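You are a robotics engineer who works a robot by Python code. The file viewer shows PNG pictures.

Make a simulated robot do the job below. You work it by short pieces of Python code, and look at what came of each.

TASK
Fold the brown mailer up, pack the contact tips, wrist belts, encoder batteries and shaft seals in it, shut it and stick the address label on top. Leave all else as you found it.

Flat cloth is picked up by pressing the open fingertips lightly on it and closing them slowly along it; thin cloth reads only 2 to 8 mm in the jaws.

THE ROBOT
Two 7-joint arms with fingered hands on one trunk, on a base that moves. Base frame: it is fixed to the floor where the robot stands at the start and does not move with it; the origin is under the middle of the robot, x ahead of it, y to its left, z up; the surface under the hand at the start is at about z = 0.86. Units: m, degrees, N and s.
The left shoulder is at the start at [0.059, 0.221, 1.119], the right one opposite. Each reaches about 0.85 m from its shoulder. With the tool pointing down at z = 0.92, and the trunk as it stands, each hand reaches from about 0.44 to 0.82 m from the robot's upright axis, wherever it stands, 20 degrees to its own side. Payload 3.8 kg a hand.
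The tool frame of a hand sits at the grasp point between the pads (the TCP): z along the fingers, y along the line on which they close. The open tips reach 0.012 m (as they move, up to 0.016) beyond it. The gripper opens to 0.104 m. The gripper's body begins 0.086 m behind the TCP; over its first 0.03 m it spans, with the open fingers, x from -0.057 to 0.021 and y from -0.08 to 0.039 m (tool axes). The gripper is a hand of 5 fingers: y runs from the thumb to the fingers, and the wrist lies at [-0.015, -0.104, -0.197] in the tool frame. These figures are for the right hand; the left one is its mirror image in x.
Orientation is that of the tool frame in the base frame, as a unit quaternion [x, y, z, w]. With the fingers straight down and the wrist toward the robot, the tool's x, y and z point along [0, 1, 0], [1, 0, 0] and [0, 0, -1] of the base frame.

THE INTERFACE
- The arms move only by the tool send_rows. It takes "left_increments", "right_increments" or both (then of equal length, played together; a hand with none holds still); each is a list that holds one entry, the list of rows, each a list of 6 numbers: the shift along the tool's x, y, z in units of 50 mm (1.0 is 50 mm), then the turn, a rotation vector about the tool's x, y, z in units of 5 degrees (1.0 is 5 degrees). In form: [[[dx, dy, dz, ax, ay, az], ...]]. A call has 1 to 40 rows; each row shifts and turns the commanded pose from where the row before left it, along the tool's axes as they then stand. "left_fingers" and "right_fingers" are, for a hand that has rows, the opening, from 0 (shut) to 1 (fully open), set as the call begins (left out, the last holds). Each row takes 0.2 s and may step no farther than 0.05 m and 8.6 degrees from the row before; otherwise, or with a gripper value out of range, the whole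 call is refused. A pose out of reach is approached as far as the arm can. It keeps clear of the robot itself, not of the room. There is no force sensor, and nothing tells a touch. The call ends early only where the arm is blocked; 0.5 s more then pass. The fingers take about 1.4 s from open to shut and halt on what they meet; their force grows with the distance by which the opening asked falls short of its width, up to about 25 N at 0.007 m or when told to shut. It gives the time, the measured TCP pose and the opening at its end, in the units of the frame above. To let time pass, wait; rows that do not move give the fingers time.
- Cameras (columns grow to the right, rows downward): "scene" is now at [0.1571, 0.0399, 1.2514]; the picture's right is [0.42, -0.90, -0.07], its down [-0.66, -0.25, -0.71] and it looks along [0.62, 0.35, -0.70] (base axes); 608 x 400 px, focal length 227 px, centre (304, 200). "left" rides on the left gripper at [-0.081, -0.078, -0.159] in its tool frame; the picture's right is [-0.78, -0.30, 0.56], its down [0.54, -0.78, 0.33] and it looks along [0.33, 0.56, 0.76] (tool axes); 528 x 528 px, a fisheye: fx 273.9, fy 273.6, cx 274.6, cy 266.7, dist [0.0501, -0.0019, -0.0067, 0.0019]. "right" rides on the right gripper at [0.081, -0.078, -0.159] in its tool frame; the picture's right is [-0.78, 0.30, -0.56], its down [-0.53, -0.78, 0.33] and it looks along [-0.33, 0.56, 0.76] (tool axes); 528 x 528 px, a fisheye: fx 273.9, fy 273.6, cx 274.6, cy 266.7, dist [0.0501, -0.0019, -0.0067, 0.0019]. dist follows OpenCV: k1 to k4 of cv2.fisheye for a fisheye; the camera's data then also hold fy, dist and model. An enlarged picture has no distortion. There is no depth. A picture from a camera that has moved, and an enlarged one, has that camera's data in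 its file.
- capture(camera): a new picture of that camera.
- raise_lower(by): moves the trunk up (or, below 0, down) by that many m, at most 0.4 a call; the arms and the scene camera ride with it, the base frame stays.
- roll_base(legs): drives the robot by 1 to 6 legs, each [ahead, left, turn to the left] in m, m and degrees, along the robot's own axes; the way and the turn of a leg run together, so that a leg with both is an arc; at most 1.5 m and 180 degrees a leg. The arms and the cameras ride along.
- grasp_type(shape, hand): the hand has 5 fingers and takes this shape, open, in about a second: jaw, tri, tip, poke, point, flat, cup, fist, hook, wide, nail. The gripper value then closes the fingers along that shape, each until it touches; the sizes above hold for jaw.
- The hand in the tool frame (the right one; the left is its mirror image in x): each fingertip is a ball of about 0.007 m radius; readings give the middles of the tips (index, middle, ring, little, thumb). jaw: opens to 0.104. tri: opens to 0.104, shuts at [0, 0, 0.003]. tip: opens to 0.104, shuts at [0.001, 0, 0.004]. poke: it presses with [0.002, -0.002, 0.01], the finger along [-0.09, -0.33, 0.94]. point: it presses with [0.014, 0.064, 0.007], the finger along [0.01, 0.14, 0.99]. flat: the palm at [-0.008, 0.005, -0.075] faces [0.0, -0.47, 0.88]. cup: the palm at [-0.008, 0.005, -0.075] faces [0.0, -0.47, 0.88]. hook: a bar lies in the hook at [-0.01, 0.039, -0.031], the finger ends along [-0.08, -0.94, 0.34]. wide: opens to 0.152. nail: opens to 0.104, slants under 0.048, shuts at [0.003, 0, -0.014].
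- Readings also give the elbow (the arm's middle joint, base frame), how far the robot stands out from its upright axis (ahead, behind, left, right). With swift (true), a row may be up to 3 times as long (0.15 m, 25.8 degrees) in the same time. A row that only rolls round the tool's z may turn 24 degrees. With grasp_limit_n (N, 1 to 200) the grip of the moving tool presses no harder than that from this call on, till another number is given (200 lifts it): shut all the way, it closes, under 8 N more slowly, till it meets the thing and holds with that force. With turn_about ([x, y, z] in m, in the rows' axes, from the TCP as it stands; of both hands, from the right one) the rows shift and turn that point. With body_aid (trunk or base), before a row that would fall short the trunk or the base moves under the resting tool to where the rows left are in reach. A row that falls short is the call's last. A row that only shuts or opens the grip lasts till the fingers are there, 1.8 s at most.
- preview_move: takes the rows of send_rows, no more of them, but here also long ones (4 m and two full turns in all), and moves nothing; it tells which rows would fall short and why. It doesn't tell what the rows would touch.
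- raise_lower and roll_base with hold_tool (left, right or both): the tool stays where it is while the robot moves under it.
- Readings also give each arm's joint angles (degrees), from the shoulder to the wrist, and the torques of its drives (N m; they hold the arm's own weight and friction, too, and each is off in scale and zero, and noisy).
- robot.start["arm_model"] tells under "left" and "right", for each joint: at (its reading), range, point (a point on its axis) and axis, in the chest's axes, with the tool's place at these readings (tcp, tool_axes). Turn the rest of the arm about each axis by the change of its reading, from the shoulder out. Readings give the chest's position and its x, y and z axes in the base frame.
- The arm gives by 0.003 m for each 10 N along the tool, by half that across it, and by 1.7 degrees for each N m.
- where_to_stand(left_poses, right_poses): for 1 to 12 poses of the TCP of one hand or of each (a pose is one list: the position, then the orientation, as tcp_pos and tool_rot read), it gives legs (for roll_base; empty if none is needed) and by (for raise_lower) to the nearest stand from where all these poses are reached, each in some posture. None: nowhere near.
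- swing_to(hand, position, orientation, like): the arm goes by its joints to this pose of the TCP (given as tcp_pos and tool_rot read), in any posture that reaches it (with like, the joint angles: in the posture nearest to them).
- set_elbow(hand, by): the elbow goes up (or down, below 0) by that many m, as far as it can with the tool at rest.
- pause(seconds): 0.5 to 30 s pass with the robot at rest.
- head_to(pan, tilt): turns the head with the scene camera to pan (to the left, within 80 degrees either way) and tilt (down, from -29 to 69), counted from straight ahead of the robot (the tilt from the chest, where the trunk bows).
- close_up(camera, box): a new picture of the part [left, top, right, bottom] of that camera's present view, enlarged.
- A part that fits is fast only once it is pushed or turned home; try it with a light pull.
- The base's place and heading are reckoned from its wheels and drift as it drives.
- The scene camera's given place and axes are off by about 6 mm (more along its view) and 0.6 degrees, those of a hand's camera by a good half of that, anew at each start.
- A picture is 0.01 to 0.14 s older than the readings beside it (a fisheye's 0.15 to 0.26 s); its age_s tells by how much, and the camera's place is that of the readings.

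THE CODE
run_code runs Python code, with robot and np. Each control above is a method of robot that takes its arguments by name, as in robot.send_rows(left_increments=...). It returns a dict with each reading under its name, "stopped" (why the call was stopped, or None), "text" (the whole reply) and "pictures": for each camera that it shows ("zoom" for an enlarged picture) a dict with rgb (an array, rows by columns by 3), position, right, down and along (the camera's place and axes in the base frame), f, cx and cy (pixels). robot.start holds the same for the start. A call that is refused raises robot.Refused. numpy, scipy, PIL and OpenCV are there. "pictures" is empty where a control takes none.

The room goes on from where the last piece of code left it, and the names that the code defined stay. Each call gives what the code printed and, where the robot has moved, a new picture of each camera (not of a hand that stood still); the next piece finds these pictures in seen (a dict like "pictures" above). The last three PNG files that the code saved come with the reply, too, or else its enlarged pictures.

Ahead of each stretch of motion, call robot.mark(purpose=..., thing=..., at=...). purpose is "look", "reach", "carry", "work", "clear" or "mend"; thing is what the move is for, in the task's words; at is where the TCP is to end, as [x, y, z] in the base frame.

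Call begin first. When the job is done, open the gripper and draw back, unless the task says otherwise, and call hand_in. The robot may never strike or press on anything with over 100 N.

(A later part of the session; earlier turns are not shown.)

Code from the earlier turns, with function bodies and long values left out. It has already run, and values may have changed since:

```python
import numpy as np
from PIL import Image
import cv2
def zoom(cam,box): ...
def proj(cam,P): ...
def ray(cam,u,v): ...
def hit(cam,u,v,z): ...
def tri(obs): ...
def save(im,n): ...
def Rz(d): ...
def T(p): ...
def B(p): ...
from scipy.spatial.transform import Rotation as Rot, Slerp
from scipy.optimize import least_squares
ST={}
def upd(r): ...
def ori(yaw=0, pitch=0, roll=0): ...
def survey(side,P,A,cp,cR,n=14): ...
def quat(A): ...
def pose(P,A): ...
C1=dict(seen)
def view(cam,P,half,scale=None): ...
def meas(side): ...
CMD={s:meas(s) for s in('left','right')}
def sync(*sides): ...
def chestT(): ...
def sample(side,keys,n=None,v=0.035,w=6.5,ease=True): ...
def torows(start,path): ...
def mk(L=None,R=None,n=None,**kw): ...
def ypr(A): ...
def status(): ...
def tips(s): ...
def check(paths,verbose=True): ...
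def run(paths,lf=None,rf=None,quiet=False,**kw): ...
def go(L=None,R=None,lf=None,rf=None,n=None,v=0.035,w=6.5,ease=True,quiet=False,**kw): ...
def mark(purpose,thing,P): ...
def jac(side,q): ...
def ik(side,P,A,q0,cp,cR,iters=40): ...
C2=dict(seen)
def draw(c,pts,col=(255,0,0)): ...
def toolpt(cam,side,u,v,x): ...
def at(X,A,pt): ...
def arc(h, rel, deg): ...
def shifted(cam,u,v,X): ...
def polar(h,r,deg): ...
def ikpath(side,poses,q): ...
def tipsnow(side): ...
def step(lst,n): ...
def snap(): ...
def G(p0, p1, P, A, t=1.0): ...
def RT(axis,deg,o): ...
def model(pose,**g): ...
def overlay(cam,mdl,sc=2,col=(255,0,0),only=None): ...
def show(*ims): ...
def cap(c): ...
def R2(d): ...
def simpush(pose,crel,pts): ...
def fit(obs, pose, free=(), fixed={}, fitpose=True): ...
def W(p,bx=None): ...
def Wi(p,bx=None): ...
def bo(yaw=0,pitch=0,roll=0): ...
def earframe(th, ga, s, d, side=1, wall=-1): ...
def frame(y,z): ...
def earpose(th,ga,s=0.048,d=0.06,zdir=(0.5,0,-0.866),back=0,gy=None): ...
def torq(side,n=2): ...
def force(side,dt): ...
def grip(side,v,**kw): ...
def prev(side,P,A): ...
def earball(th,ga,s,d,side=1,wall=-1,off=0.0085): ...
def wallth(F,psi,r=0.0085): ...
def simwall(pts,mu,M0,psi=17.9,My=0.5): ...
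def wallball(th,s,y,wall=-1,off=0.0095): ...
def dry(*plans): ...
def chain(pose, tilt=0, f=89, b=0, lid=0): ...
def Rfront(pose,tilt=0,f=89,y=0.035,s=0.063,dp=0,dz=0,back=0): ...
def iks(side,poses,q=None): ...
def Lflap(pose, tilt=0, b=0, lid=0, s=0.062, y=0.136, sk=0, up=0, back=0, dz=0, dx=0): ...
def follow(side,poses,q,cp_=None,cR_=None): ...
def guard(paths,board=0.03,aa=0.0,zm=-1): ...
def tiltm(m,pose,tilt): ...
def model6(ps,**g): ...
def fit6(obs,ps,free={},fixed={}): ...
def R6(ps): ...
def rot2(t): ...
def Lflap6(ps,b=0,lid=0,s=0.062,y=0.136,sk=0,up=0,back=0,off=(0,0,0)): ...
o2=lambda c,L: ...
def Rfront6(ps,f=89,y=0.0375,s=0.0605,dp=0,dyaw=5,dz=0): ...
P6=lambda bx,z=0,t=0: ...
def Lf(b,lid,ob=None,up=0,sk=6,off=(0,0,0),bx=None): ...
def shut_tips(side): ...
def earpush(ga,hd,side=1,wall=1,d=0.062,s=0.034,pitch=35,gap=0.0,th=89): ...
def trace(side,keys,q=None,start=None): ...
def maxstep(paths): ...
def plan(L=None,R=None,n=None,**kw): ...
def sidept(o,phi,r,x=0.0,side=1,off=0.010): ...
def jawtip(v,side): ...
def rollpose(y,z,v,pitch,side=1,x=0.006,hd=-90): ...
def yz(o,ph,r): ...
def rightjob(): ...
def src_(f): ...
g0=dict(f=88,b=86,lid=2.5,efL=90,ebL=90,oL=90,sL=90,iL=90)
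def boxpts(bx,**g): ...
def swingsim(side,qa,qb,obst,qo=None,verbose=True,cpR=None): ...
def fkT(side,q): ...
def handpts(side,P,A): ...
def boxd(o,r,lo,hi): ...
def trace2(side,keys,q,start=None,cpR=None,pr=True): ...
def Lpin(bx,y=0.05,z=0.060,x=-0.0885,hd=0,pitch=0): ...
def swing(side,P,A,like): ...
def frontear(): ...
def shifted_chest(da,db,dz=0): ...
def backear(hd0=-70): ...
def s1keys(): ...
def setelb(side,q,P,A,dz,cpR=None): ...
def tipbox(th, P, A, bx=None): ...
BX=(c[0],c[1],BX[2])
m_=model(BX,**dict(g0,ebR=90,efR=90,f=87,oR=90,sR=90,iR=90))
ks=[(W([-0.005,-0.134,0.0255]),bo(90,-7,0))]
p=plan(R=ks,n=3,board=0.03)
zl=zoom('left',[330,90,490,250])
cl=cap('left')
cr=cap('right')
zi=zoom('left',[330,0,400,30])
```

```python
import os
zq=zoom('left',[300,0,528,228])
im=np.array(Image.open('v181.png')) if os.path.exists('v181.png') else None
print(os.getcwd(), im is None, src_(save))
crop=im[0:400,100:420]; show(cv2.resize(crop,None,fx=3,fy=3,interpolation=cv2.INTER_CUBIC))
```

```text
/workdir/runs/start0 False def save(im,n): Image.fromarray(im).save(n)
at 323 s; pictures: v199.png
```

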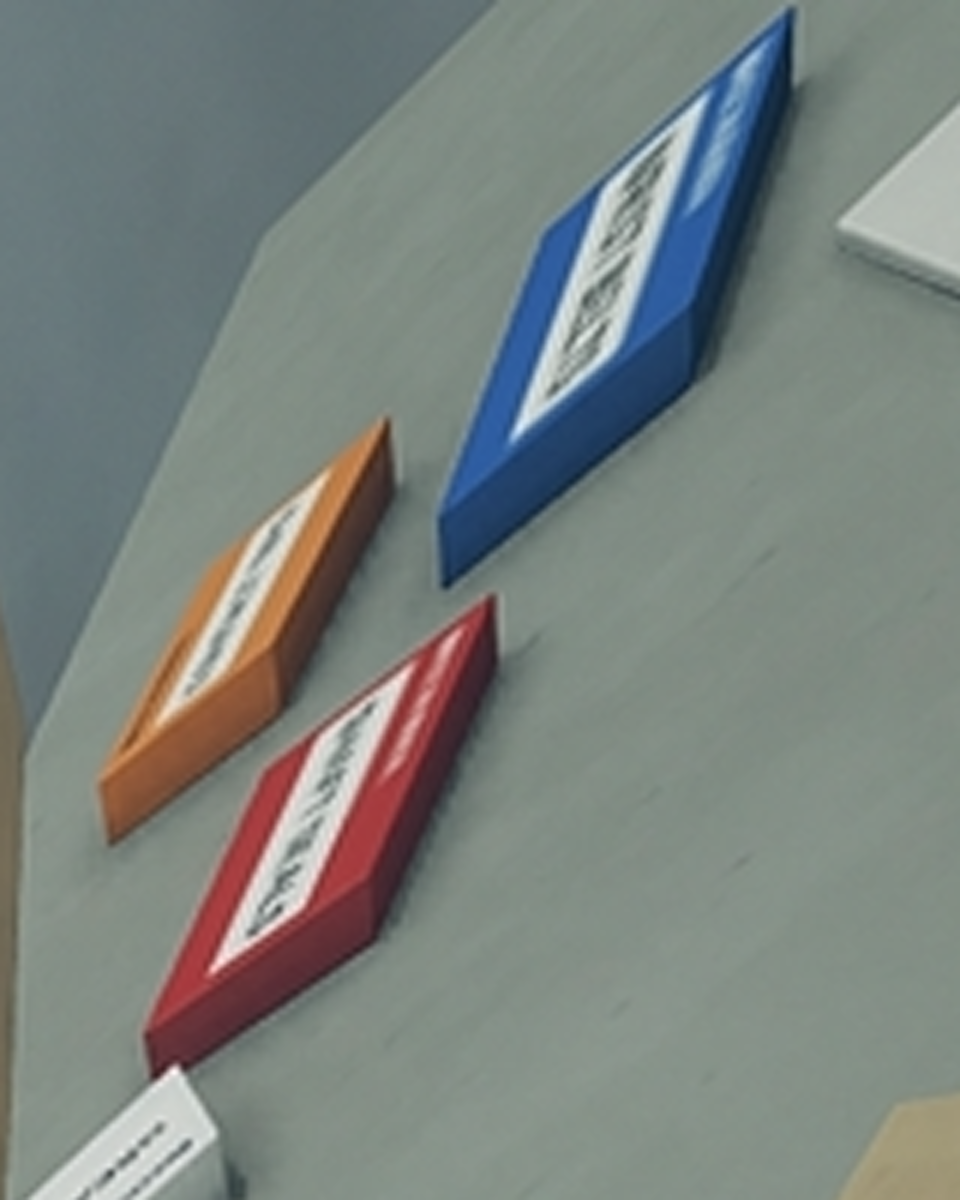

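```python
def itempts(p):
    a,b,yw,l,w,h=p; R_=Rz(yw)
    return {(i,j,k):R_@np.array([i*l/2,j*w/2,k*h])+[a,b,0] for i in(-1,1) for j in(-1,1) for k in(0,1)}
def fititem(obs,p0,pr=True):
    def f(p):
        m=itempts(p); out=[]
        for cam,key,u,v in obs:
            X=B(m[key])-cam['position']; d=ray(cam,u,v); out.append(X-d*(X@d))
        return np.concatenate(out)*1000
    s=least_squares(f,p0,x_scale=[.01,.01,5,.01,.01,.005])
    if pr: print(np.round(s.x,4),'res',np.round(np.linalg.norm(s.fun.reshape(-1,3),axis=1),1))
    return s.x
cv=lambda u,v:((u/3+100)/2,v/3/2)
def ob(L): return [(zq,k,*cv(u,v)) for k,u,v in L]
# long axis pointing away (yaw about -90): i=+1 far, j=+1 = +a side (left in the picture)
blue=fititem(ob([((1,-1,1),793,7),((1,1,1),541,236),((-1,1,1),439,516),((-1,-1,1),693,306),((-1,1,0),445,588),((-1,-1,0),694,378)]),[0.05,-0.62,-90,0.1,0.06,0.02])
red=fititem(ob([((1,-1,1),494,594),((1,1,1),263,773),((-1,1,1),143,1036),((-1,-1,1),369,877),((-1,-1,0),374,938)]),[0.11,-0.48,-90,0.1,0.06,0.02])
orange=fititem(ob([((1,-1,1),388,418),((1,1,1),212,562),((-1,1,1),98,781),((-1,-1,1),274,645),((-1,1,0),110,845),((-1,-1,0),280,710)]),[0.18,-0.64,-90,0.1,0.06,0.02])
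for u,v in [(381,79),(697,207)]: print('plate',np.round(T(hit(zq,u/2,v/2,B([0,0,0.004])[2])),3))
for u,v in [(441,71),(636,141)]: print('gusset',np.round(T(hit(zq,u/2,v/2,B([0,0,0.004])[2])),3))
for u,v in [(262/3+100,238/3)]: print('table corner',np.round(T(hit(zq,u/2,v/2,B([0,0,0.0])[2])),3))
sc=cap('scene'); zs=zoom('scene',[365,150,465,200]); show(cv2.resize(zs['rgb'],None,fx=2,fy=2,interpolation=cv2.INTER_CUBIC))
```

```text
[  0.0877  -0.7081 -87.9642   0.1375   0.0592   0.0117] res [0.6 0.8 0.8 1.1 0.3 0.1]
[  0.1169  -0.5164 -92.5852   0.104    0.0594   0.011 ] res [0.4 0.7 0.5 0.7 0.2]
[  0.1867  -0.701  -95.9313   0.0945   0.0561   0.013 ] res [0.9 1.2 0.7 1.2 0.1 0.1]
plate [ 0.024 -0.633  0.004]
plate [-0.15  -0.245  0.004]
gusset [-0.02  -0.566  0.004]
gusset [-0.126 -0.326  0.004]
table corner [ 0.295 -1.116  0.   ]
at 323 s; pictures: v200.png
```

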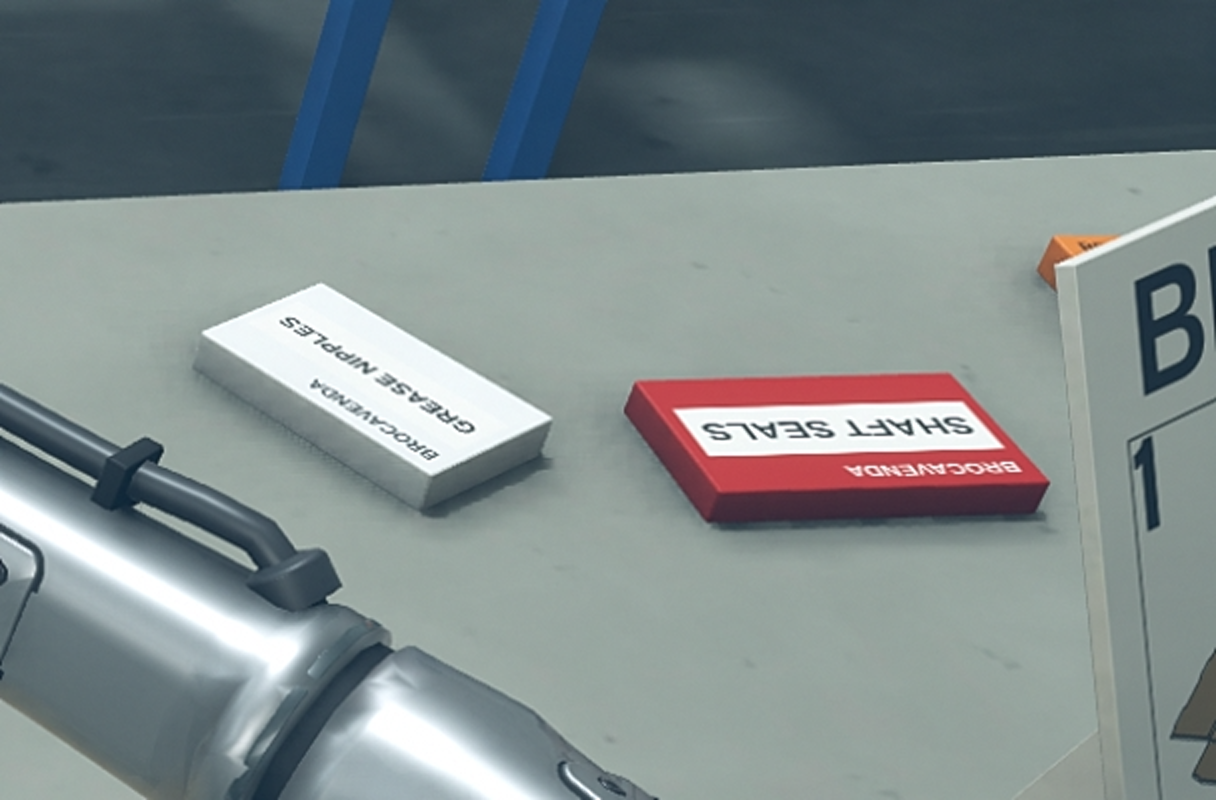

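```python
oS=lambda L:[(zs,k,u/2,v/2) for k,u,v in L]
redS=fititem(oS([((-1,1,1),637,381),((1,1,1),949,374),((1,-1,1),1049,481),((-1,-1,1),718,489),((-1,1,0),625,409),((-1,-1,0),708,521),((1,-1,0),1036,513)]),red)
print('orange corner',np.round(T(hit(zs,1037/2,269/2,B([0,0,0])[2])),3))
whiteS=fititem(oS([((-1,1,1),320,284),((-1,-1,1),202,332),((1,-1,1),429,477),((1,1,1),552,418),((-1,-1,0),193,366),((1,-1,0),422,510),((1,1,0),541,456)]),[0.16,-0.36,-150,0.09,0.05,0.015])
# tilt the left view until red matches
import copy
def tilted(c,rv):
    c=dict(c); Rr=Rot.from_rotvec(np.radians(rv)).as_matrix()
    for k in('right','down','along'): c[k]=Rr@np.array(c[k])
    return c
Lred=[((1,-1,1),494,594),((1,1,1),263,773),((-1,1,1),143,1036),((-1,-1,1),369,877),((-1,-1,0),374,938)]
def f(x):
    c=tilted(zq,x); m=itempts(redS); out=[]
    for k,u,v in Lred:
        X=B(m[k])-c['position']; d=ray(c,*cv(u,v)); out.append(X-d*(X@d))
    return np.r_[np.concatenate(out)*1000,x*1.0]
s=least_squares(f,[0,0,0]); print(np.round(s.x,2),np.round(s.fun,1)); zq2=tilted(zq,s.x)
ob=lambda L:[(zq2,k,*cv(u,v)) for k,u,v in L]
blue=fititem(ob([((1,-1,1),793,7),((1,1,1),541,236),((-1,1,1),439,516),((-1,-1,1),693,306),((-1,1,0),445,588),((-1,-1,0),694,378)]),[0.05,-0.62,-90,0.1,0.06,0.02])
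orange=fititem(ob([((1,-1,1),388,418),((1,1,1),212,562),((-1,1,1),98,781),((-1,-1,1),274,645),((-1,1,0),110,845),((-1,-1,0),280,710)]),[0.18,-0.64,-90,0.1,0.06,0.02])
for u,v in [(381,79),(697,207),(441,71),(636,141),(262/3+100,238/3)]: print(np.round(T(hit(zq2,u/2,v/2,B([0,0,0.002])[2])),3))
red=redS
```

```text
[  0.1103  -0.4841 -92.6651   0.0983   0.0563   0.0108] res [0.2 0.4 0.4 0.6 0.2 0.4 0.6]
orange corner [ 0.207 -0.611  0.   ]
[   0.1479   -0.3557 -153.2273    0.0886    0.0535    0.0125] res [0.2 0.1 0.8 0.7 0.1 0.6 0.6]
[0.34 0.54 0.3 ] [ 0.3  0.1  0.5 -0.5 -0.4 -0.1 -0.3 -0.2 -0.3  0.5  0.3  0.3  0.1  0.3 -0.4  0.3  0.5  0.3]
[  0.082   -0.6625 -88.0518   0.1262   0.0567   0.0112] res [0.4 0.5 0.6 0.8 0.2 0.1]
[  0.176   -0.6534 -96.2472   0.0877   0.0538   0.0123] res [0.8 0.8 0.6 0.8 0.2 0.2]
[ 0.022 -0.602  0.002]
[-0.148 -0.238  0.002]
[-0.02  -0.541  0.002]
[-0.124 -0.316  0.002]
[ 0.27  -1.011  0.002]
at 323 s; pictures: none, as the robot has not moved
```

```python
sc=cap('scene'); zs=zoom('scene',[275,270,345,335]); show(cv2.resize(zs['rgb'],None,fx=2,fy=2,interpolation=cv2.INTER_CUBIC))
ks=[(W([-0.005,-0.131,0.05]),bo(90,-3,0)),(W([-0.005,-0.131,0.095]),bo(91,0,0)),(W([-0.04,-0.16,0.125]),bo(98,0,0)),(np.array([-0.22,0.03,0.125]),ori(80,0,0)),(np.array([-0.297,0.025,0.07]),ori(90,0,0)),(np.array([-0.297,0.025,0.012]),ori(90,0,0))]
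trace2('right',ks,np.array(ST['right_joint angles']))
```

```text
[-0.005 -0.131  0.05 ] [68, 15, -60, 65, 65, -65, -15] elb [-0.35 -0.21  0.23] {'printer': 0.108, 'green': 0.171, 'yellow': 0.137, 'brd': 0.09, 'table': 0.067, '-err': -0.0}
[-0.005 -0.131  0.095] [69, 17, -57, 70, 67, -67, -15] elb [-0.35 -0.22  0.24] {'printer': 0.13, 'green': 0.19, 'yellow': 0.14, 'brd': 0.088, 'table': 0.097, '-err': -0.0}
[-0.04  -0.16   0.125] [68, 23, -56, 82, 71, -72, -15] elb [-0.36 -0.25  0.24] {'printer': 0.12, 'green': 0.18, 'yellow': 0.149, 'brd': 0.086, 'table': 0.137, '-err': -0.0}
[-0.13  -0.264  0.125] [59, 39, -52, 111, 81, -76, -21] elb [-0.41 -0.33  0.22] {'printer': 0.065, 'green': 0.09, 'yellow': 0.156, 'brd': 0.09, 'table': 0.147, '-err': -0.0}
[-0.189 -0.313  0.07 ] [49, 46, -55, 123, 80, -71, -28] elb [-0.45 -0.35  0.2 ] {'printer': 0.035, 'green': 0.029, 'yellow': 0.123, 'brd': 0.113, 'table': 0.105, '-err': -0.0}
[-0.189 -0.313  0.012] [44, 46, -59, 119, 76, -65, -32] elb [-0.46 -0.35  0.18] {'printer': 0.031, 'green': -0.016, 'yellow': 0.09, 'brd': 0.121, 'table': 0.047, '-err': -0.0}
at 323 s; pictures: v201.png
```

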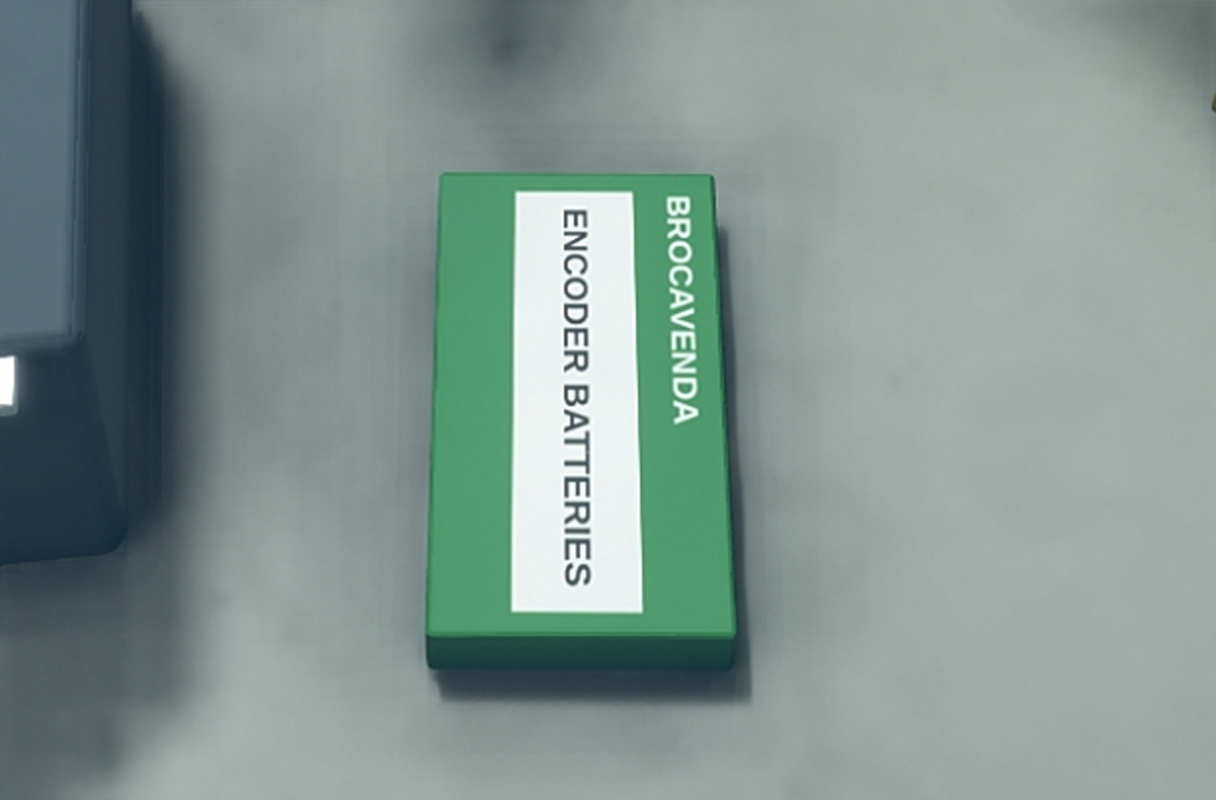

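```python
oS=lambda L:[(zs,k,u/2,v/2) for k,u,v in L]
green=fititem(oS([((1,1,1),440,173),((1,-1,1),714,175),((-1,-1,1),736,635),((-1,1,1),425,634),((-1,1,0),428,669),((-1,-1,0),733,670)]),[-0.297,0.025,0,0.085,0.05,0.015])
print('printer foot',np.round(T(hit(zs,122/2,545/2,B([0,0,0])[2])),3))
mark('clear','brown mailer right side wall',ks[2][0])
grip('right',0.42)
hv=(np.array([green[0]+0.005,green[1]-0.008,0.10]),ori(90+green[2],0,0))
p=plan(R=ks[:2],n=3); run(p,quiet=True)
mark('reach','encoder batteries',hv[0])
p=plan(R=ks[2:4]+[hv],n=10); r=run(p,rf=0.68,grasp_limit_n=10)
cr=cap('right'); zl=zoom('left',[330,90,490,250]); show(cv2.resize(cr['rgb'],None,fx=2,fy=2,interpolation=cv2.INTER_CUBIC),cv2.resize(zl['rgb'],None,fx=2,fy=2,interpolation=cv2.INTER_CUBIC))
```

```text
[-0.2988  0.0207 -5.6973  0.0783  0.0493  0.0139] res [0.1 0.  0.1 0.1 0.1 0.1]
printer foot [-0.311  0.099  0.   ]
rows 3 board 0.087 arm-arm 0.128 zmin 0.084 ikerr 0.0 every row is in reach
rows 10 board 0.086 arm-arm 0.13 zmin 0.135 ikerr 0.0 every row is in reach
left jaw p [-0.0063  0.2541  0.0592] ypr [-44.1   0.4  -0. ] err mm [-2.5 -2.6  4.2] deg 0.4 gap 0.0 q [60.9, 35.0, -46.1, 68.2, 71.8, -64.6, -26.0] elb [-0.385  0.434  0.223]
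right jaw p [-0.2937  0.0117  0.1004] ypr [84.3 -0.1 -0.1] err mm [ 0.1 -0.9  0.4] deg 0.2 gap 0.069 q [51.1, 49.4, -52.8, 126.6, 81.0, -71.7, -20.1] elb [-0.454 -0.367  0.211]
at 328 s; pictures: scene, right, v202.png, v203.png
```

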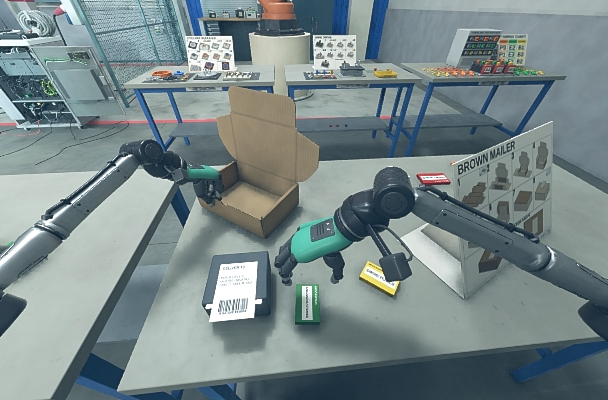

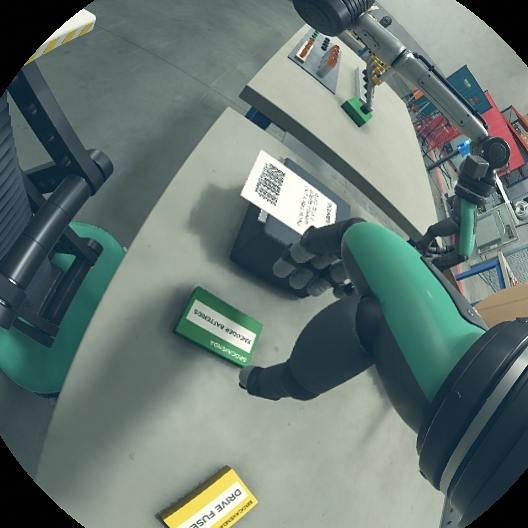

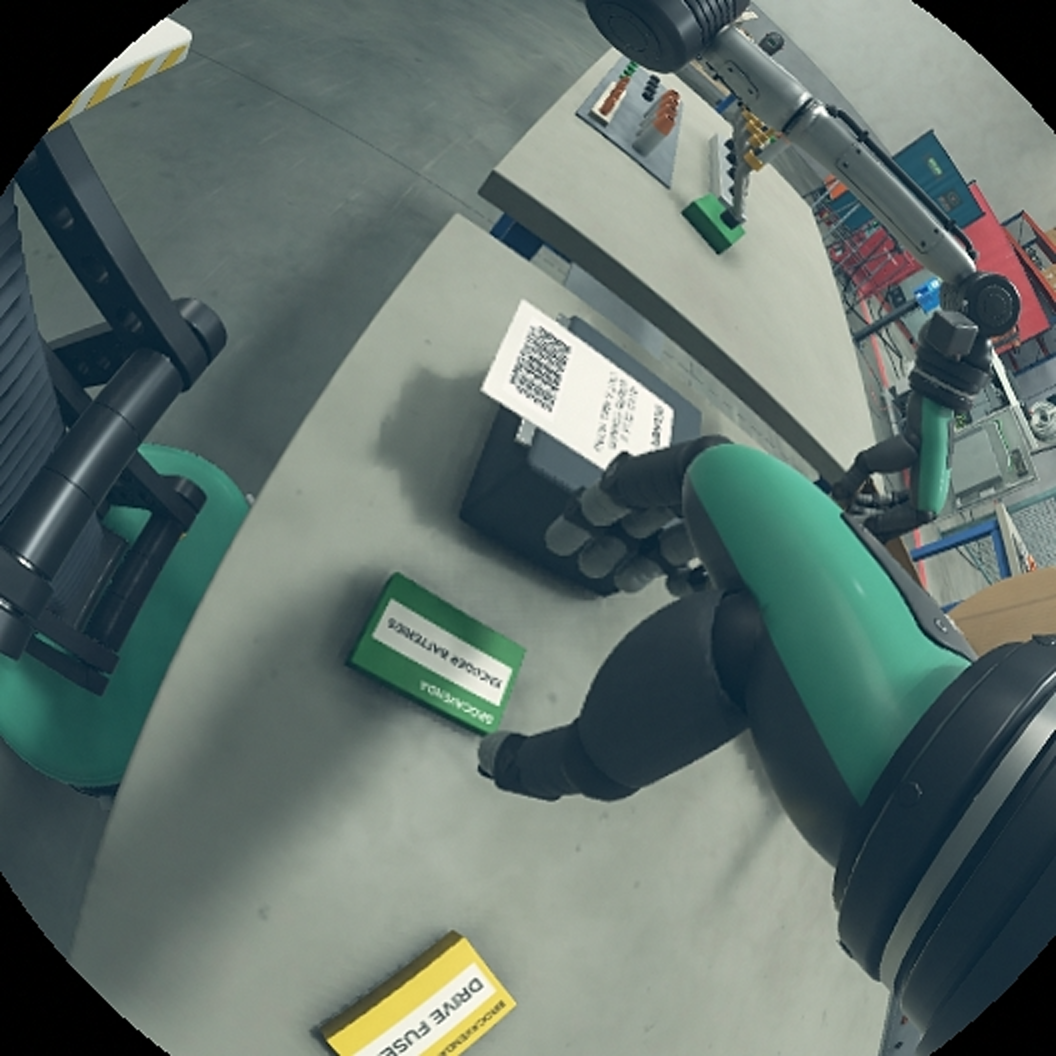

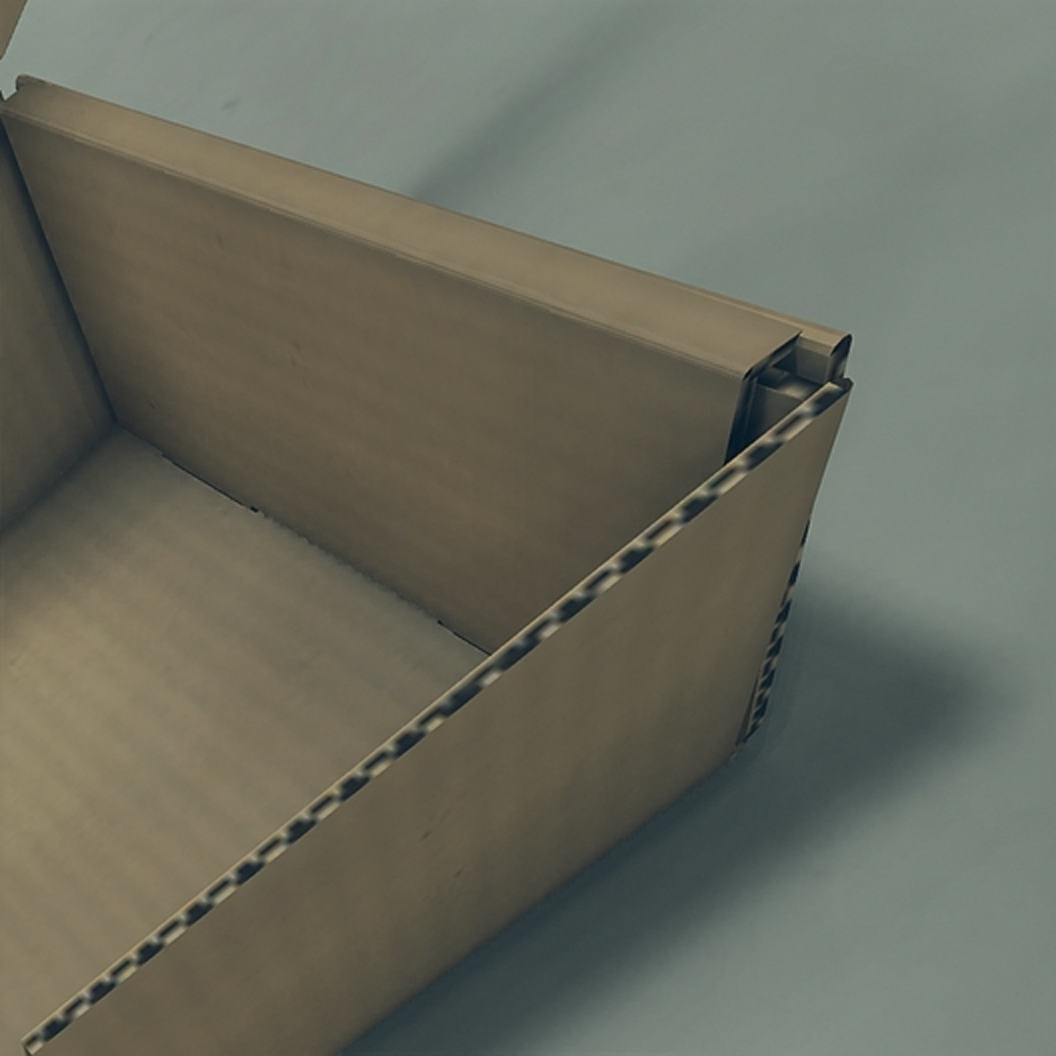

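```python
def itemov(cam,p,sc=2):
    m=itempts(p); d={'t':np.array([m[(1,1,1)],m[(1,-1,1)],m[(-1,-1,1)],m[(-1,1,1)]]),'b':np.array([m[(1,1,0)],m[(1,-1,0)],m[(-1,-1,0)],m[(-1,1,0)]])}
    print({k:np.round(proj(cam,B(v))*sc).astype(int).tolist() for k,v in m.items()})
    return overlay(cam,d,sc=sc)
za=zoom('right',[160,265,280,385]); show(itemov(za,green))
print('printer foot',np.round(T(hit(cr,461/2,517/2,B([0,0,0])[2])),3),np.round(T(hit(cr,590/2,592/2,B([0,0,0])[2])),3))
print(np.round(ST['right_fingertips'],4))
```

```text
{(-1, -1, 0): [149, 518], (-1, -1, 1): [182, 498], (-1, 1, 0): [352, 162], (-1, 1, 1): [389, 130], (1, -1, 0): [717, 803], (1, -1, 1): [770, 797], (1, 1, 0): [850, 452], (1, 1, 1): [902, 434]}
printer foot [-0.308  0.098  0.   ] [-0.212  0.095  0.   ]
[[ 0.0054  0.0414  0.0042]
 [-0.0113  0.0416  0.0036]
 [-0.0268  0.0433 -0.0004]
 [-0.0431  0.0453 -0.0137]
 [-0.0006 -0.0428  0.0028]]
at 328 s; pictures: v204.png
```

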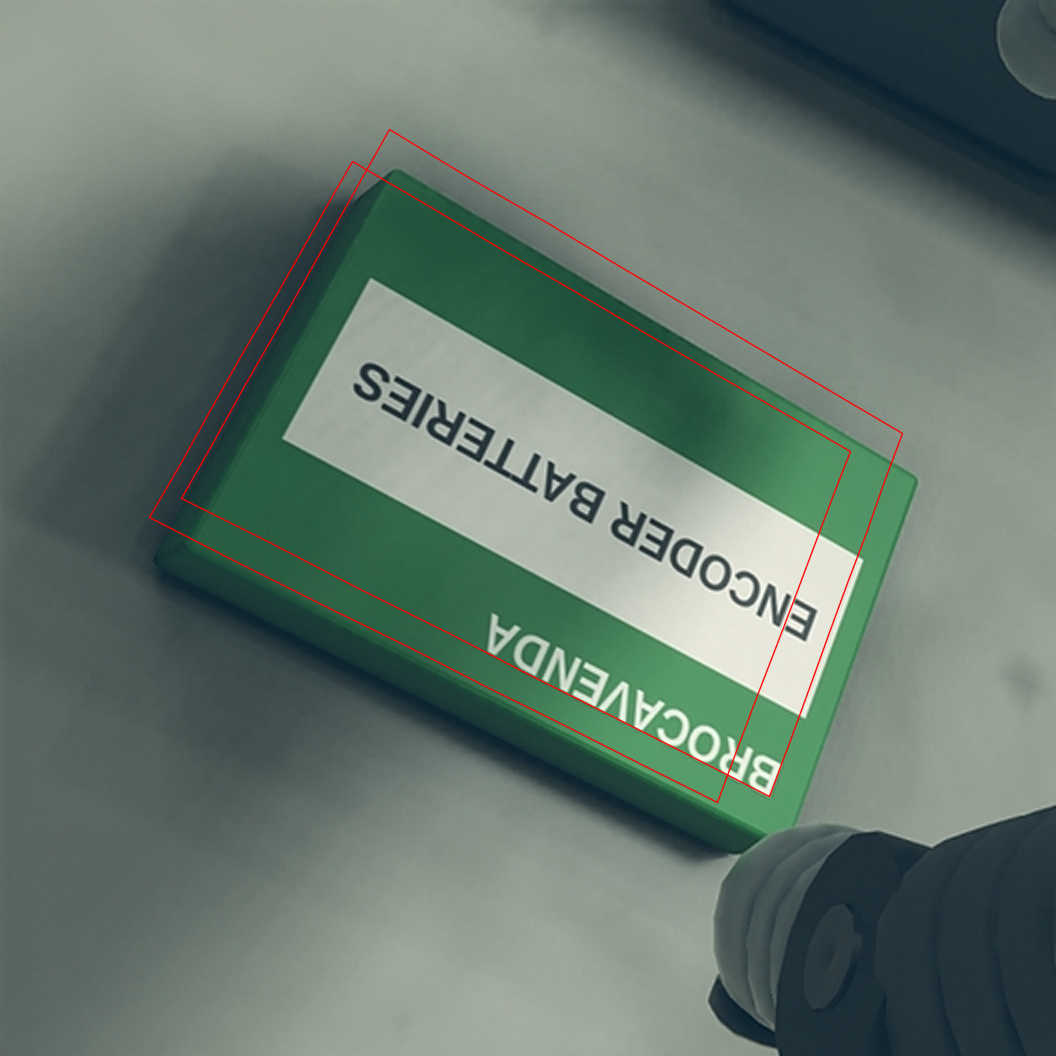

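```python
oZ=lambda c,L:[(c,k,u/2,v/2) for k,u,v in L]
green=fititem(oZ(za,[((-1,1,1),396,168),((1,1,1),919,480),((-1,-1,1),188,538),((-1,-1,0),152,562),((1,-1,0),735,856)]),green)
Ag=ori(90+green[2],0,0); Pg=np.array([green[0],green[1],0.0125])-Ag@np.array([-0.004,0,0])
p=plan(R=[(Pg+[0,-0.001,0.04],Ag),(Pg,Ag)],n=4)
mark('reach','encoder batteries',Pg)
run(p,quiet=True)
r=grip('right',0.0); status(); print(np.round(tips('right'),4))
```

```text
[-0.2954  0.0162 -6.1946  0.0803  0.0495  0.0136] res [0.1 0.2 0.5 0.3 0.3]
rows 4 board 0.125 arm-arm 0.223 zmin 0.048 ikerr 0.0 every row is in reach
left jaw p [-0.0064  0.2541  0.0592] ypr [-44.2   0.2  -0.1] err mm [-2.6 -2.6  4.2] deg 0.3 gap 0.0 q [60.9, 35.0, -46.1, 68.2, 71.8, -64.7, -26.1] elb [-0.385  0.434  0.223]
right jaw p [-0.2995  0.017   0.0125] ypr [83.8 -0.2  0. ] err mm [-0.1  0.3  0. ] deg 0.2 gap 0.0448 q [42.7, 48.5, -58.9, 122.2, 71.7, -63.0, -24.9] elb [-0.472 -0.366  0.185]
[[-0.3017  0.0459  0.0085]
 [-0.2855  0.0446  0.0088]
 [-0.2679  0.0429  0.0124]
 [-0.2551  0.0388  0.0234]
 [-0.3046 -0.0151  0.0099]]
at 331 s; pictures: scene, right
```

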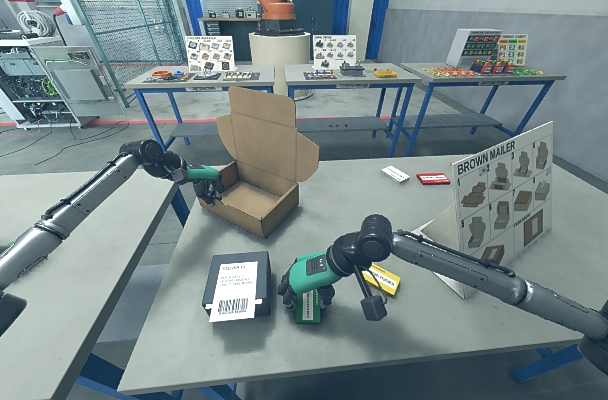

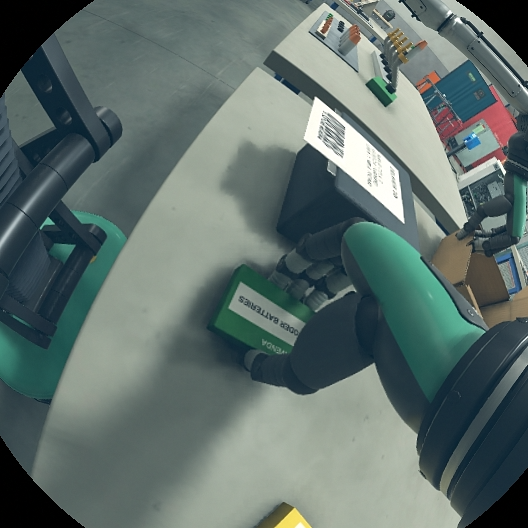

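```python
ZLAB1=zoom('right',[280,85,420,235]); CRH=cr
Ap=bo(90,0,0); Pp=W([-0.004,-0.040,0.0162])
ks=[(Pg+[0.004,-0.002,0.05],Ag),(np.array([-0.235,0.025,0.118]),ori(76,0,0)),(W([-0.04,-0.085,0.128]),bo(94,0,0)),(W([-0.006,-0.043,0.10]),Ap),(W([-0.004,-0.040,0.05]),Ap)]
p=plan(R=ks,n=14)
mark('carry','encoder batteries',Pp)
r=run(p)
cr=cap('right'); cl=cap('left'); show(cv2.resize(ZLAB1['rgb'],None,fx=2,fy=2,interpolation=cv2.INTER_CUBIC),overlay(cr,model(BX,**g0),only=['base','f','b']))
```

```text
rows 14 board 0.085 arm-arm 0.062 zmin 0.074 ikerr 0.0001 every row is in reach
left jaw p [-0.0062  0.2543  0.0592] ypr [-44.1   0.3  -0. ] err mm [-2.4 -2.4  4.2] deg 0.3 gap 0.0 q [61.0, 35.1, -46.1, 68.4, 71.7, -64.8, -25.9] elb [-0.385  0.431  0.223]
right jaw p [0.012  0.1382 0.0499] ypr [53.9 -0.2  0.3] err mm [-1.3  1.4 -0.1] deg 0.4 gap 0.0426 q [80.1, -8.4, -67.3, 23.6, 79.8, -53.4, -31.1] elb [-0.333 -0.091  0.284]
at 335 s; pictures: scene, right, v205.png, v206.png
```

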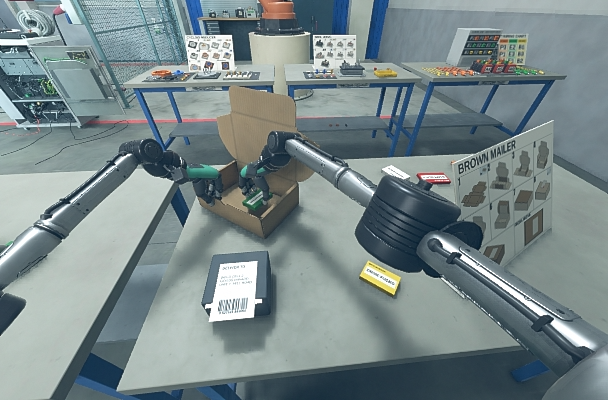

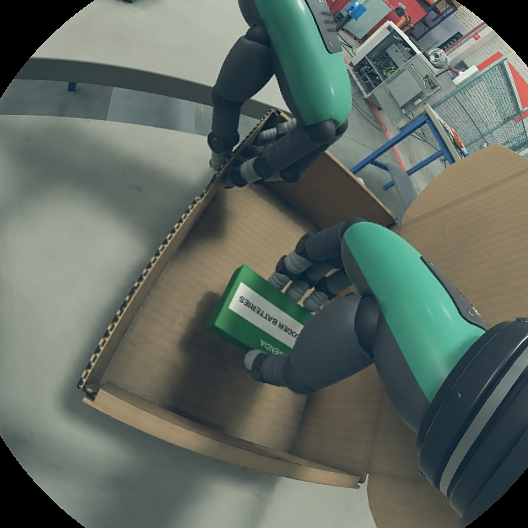

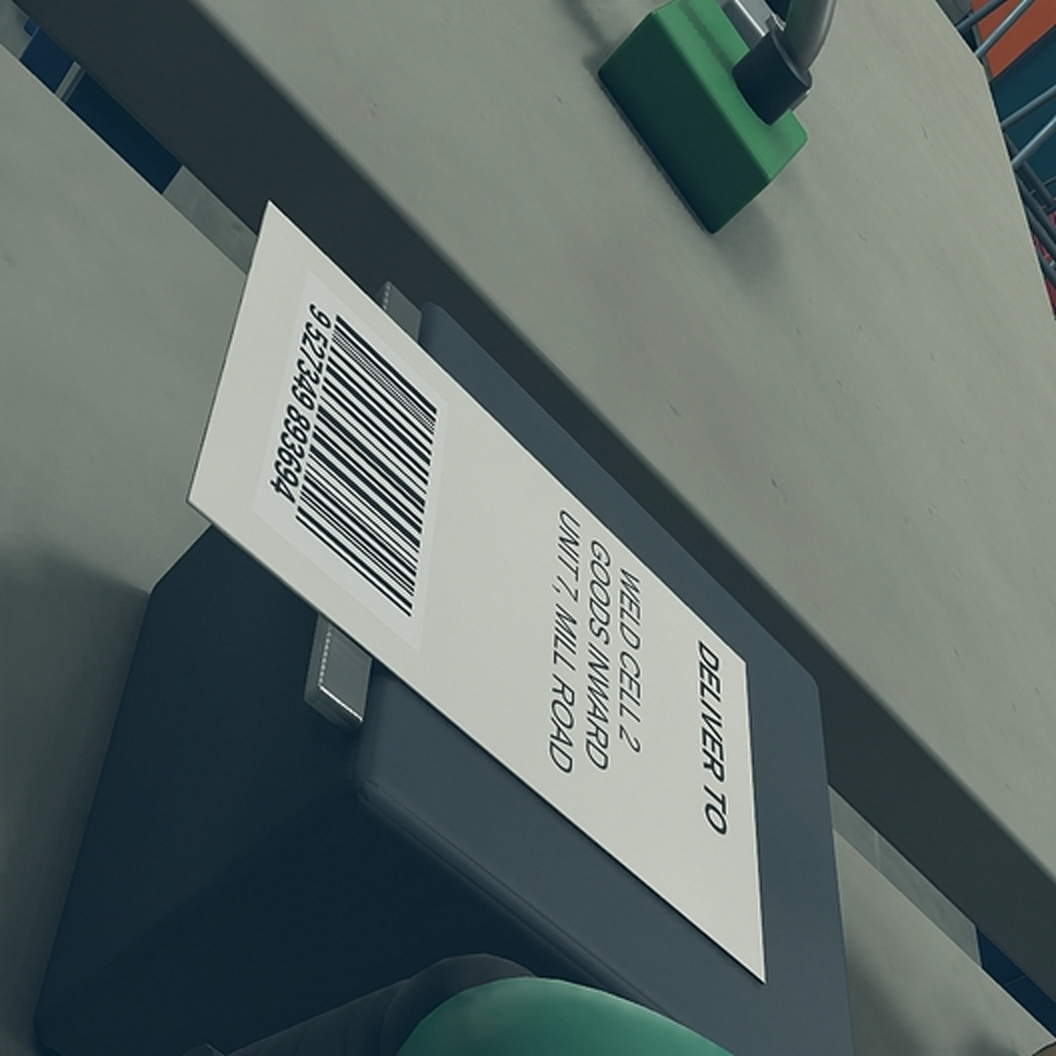

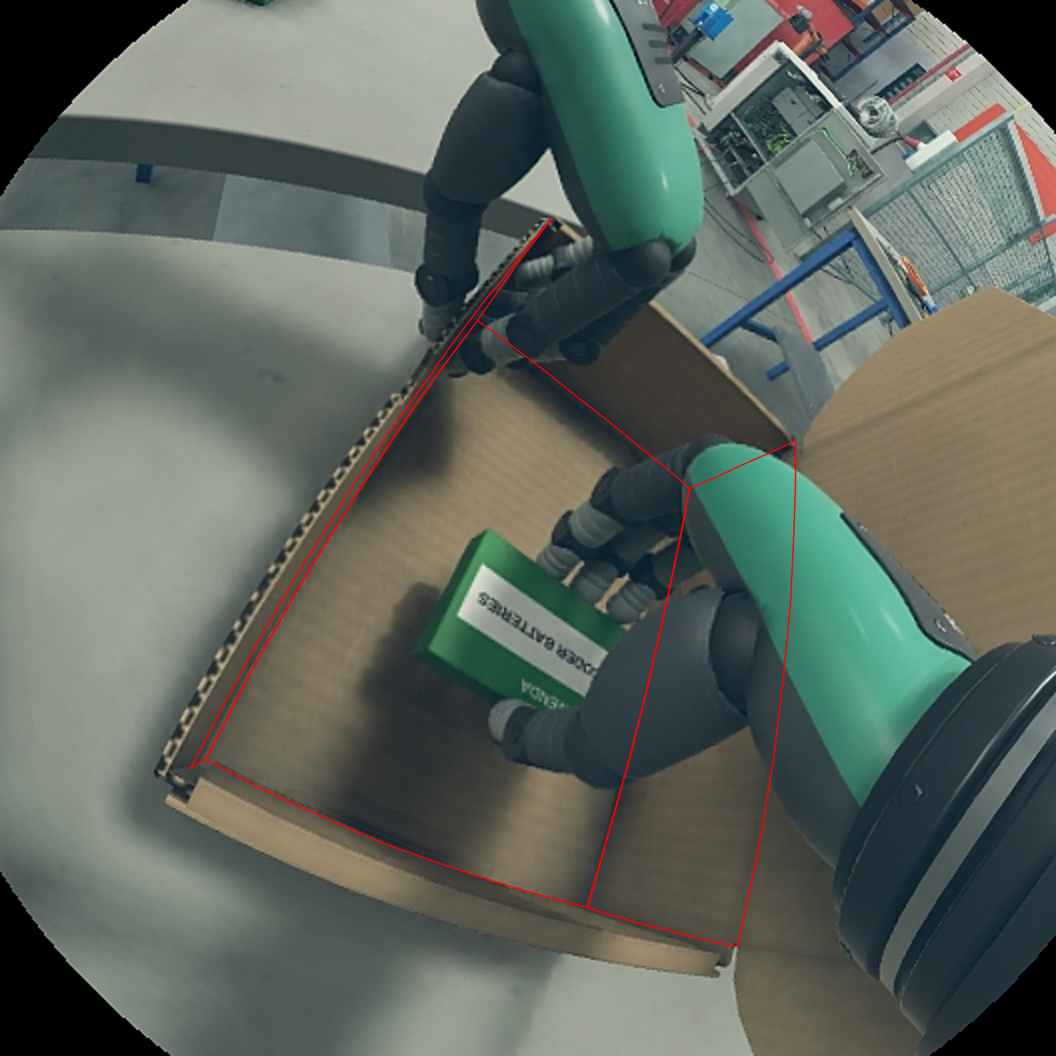

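```python
Pp=W([-0.006,-0.046,0.0162])
p=plan(R=[(Pp,Ap)],n=3); mark('carry','encoder batteries',Pp); run(p,quiet=True)
up_=(W([-0.02,-0.06,0.125]),bo(86,0,0))
mark('clear','encoder batteries',up_[0])
grip('right',0.62)
p=plan(R=[(W([-0.007,-0.046,0.055]),Ap),up_],n=4); r=run(p)
```

```text
rows 3 board 0.163 arm-arm 0.065 zmin 0.051 ikerr 0.0 every row is in reach
rows 4 board 0.118 arm-arm 0.064 zmin 0.075 ikerr 0.0001 every row is in reach
left jaw p [-0.0066  0.2544  0.0591] ypr [-44.1   0.5  -0.1] err mm [-2.8 -2.4  4.1] deg 0.5 gap 0.0 q [60.8, 35.0, -46.1, 68.3, 71.7, -64.6, -26.0] elb [-0.389  0.435  0.222]
right jaw p [-0.0122  0.1311  0.1251] ypr [50.1 -0.1 -0.1] err mm [-0.8  1.1  0.1] deg 0.2 gap 0.0638 q [88.2, 7.1, -82.1, 53.4, 84.1, -55.0, -6.1] elb [-0.322 -0.171  0.32 ]
at 339 s; pictures: scene, right
```

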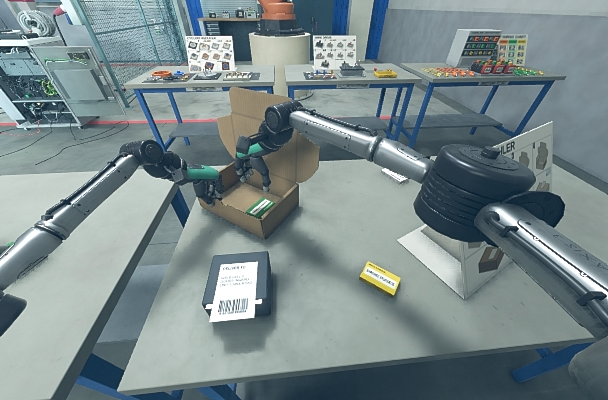

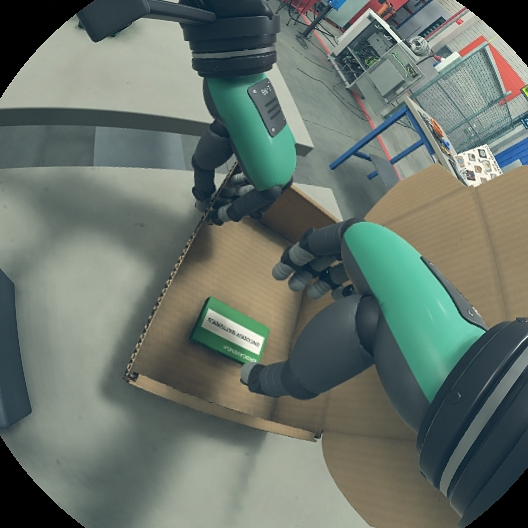

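```python
mark('look','way round the table to the shaft seals, wrist belts and contact tips',CMD['right'][0])
r=upd(robot.head_to(pan=-62,tilt=30))
SR=cap('scene'); show(cv2.resize(SR['rgb'],None,fx=2,fy=2,interpolation=cv2.INTER_CUBIC))
```

```text
at 340 s; pictures: scene, v207.png
```

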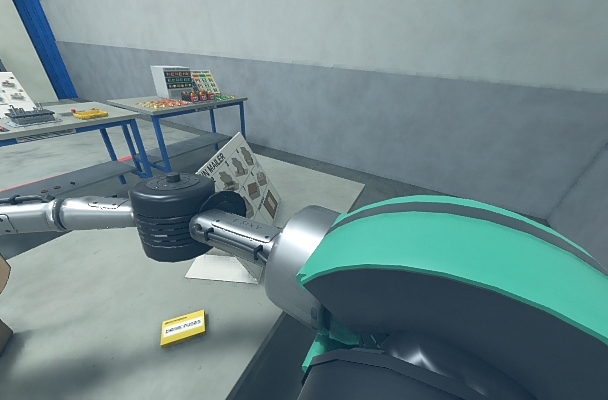

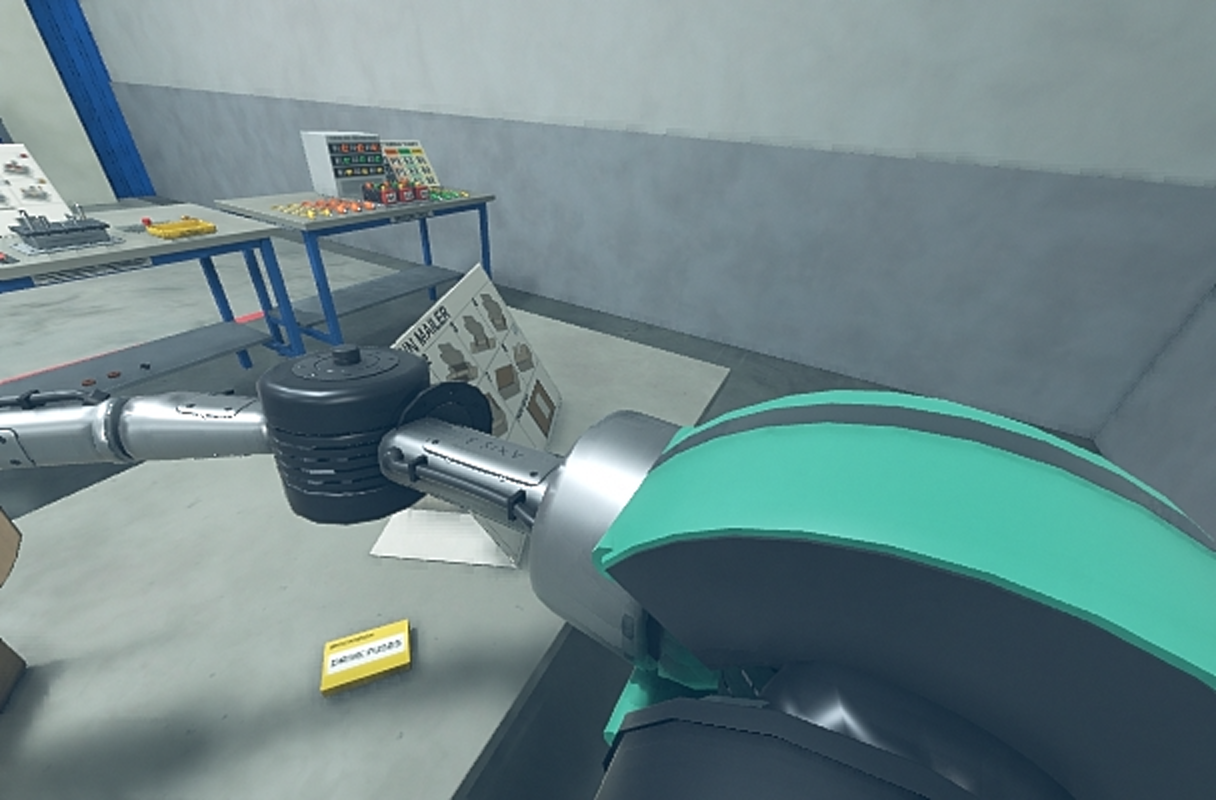

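```python
for nm,u,v in [('wall foot',520,292),('wall foot',740,347),('wall foot',900,388),('corner',1095,442),('far table leg',340,344),('far table leg',296,356),('far leg R',489,283)]:
    print(nm,np.round(T(hit(SR,u/2,v/2,0.0)),2))
for nm,u,v in [('our corner',729,368),('our end',510,308)]: print(nm,np.round(T(hit(SR,u/2,v/2,B([0,0,0])[2])),3))
for nm,u,v in [('far tab corner',495,197),('far tab corner',305,226),('far tab corner',280,228)]: print(nm,np.round(T(hit(SR,u/2,v/2,B([0,0,0])[2])),2))
print([k for k in ST.keys()])
print(ST['text'][:1500])
```

```text
wall foot [ 1.78 -3.11 -0.86]
wall foot [-0.13 -3.16 -0.86]
wall foot [-1.17 -3.18 -0.86]
corner [-2.15 -3.14 -0.86]
far table leg [ 2.07 -1.62 -0.86]
far table leg [ 2.13 -1.37 -0.86]
far leg R [ 2.14 -3.13 -0.86]
our corner [-0.409 -1.038  0.   ]
our end [ 0.238 -1.029  0.   ]
far tab corner [ 1.47 -2.47 -0.  ]
far tab corner [ 1.49 -1.25  0.  ]
far tab corner [ 1.52 -1.16  0.  ]
['stopped', 'clock', 'left_tcp_pos', 'left_tool_rot', 'left_finger_gap', 'left_shape', 'left_fingertips', 'left_joint angles', 'left_joint torques', 'left_elbow', 'right_tcp_pos', 'right_tool_rot', 'right_finger_gap', 'right_shape', 'right_fingertips', 'right_joint angles', 'right_joint torques', 'right_elbow', 'trunk travel left (down, up)', 'robot x, y, heading', 'stands out', 'chest position', 'chest axes', 'head pan, tilt', 'arm_model', "left joints allow a turn about the tool's z of", "right joints allow a turn about the tool's z of", 'left hand out of reach, approached as far as the arm can']
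Traceback (most recent call last):
  File "code191", line 6, in <module>
    print(ST['text'][:1500])
          ~~^^^^^^^^
KeyError: 'text'
at 340 s; pictures: none, as the robot has not moved
```

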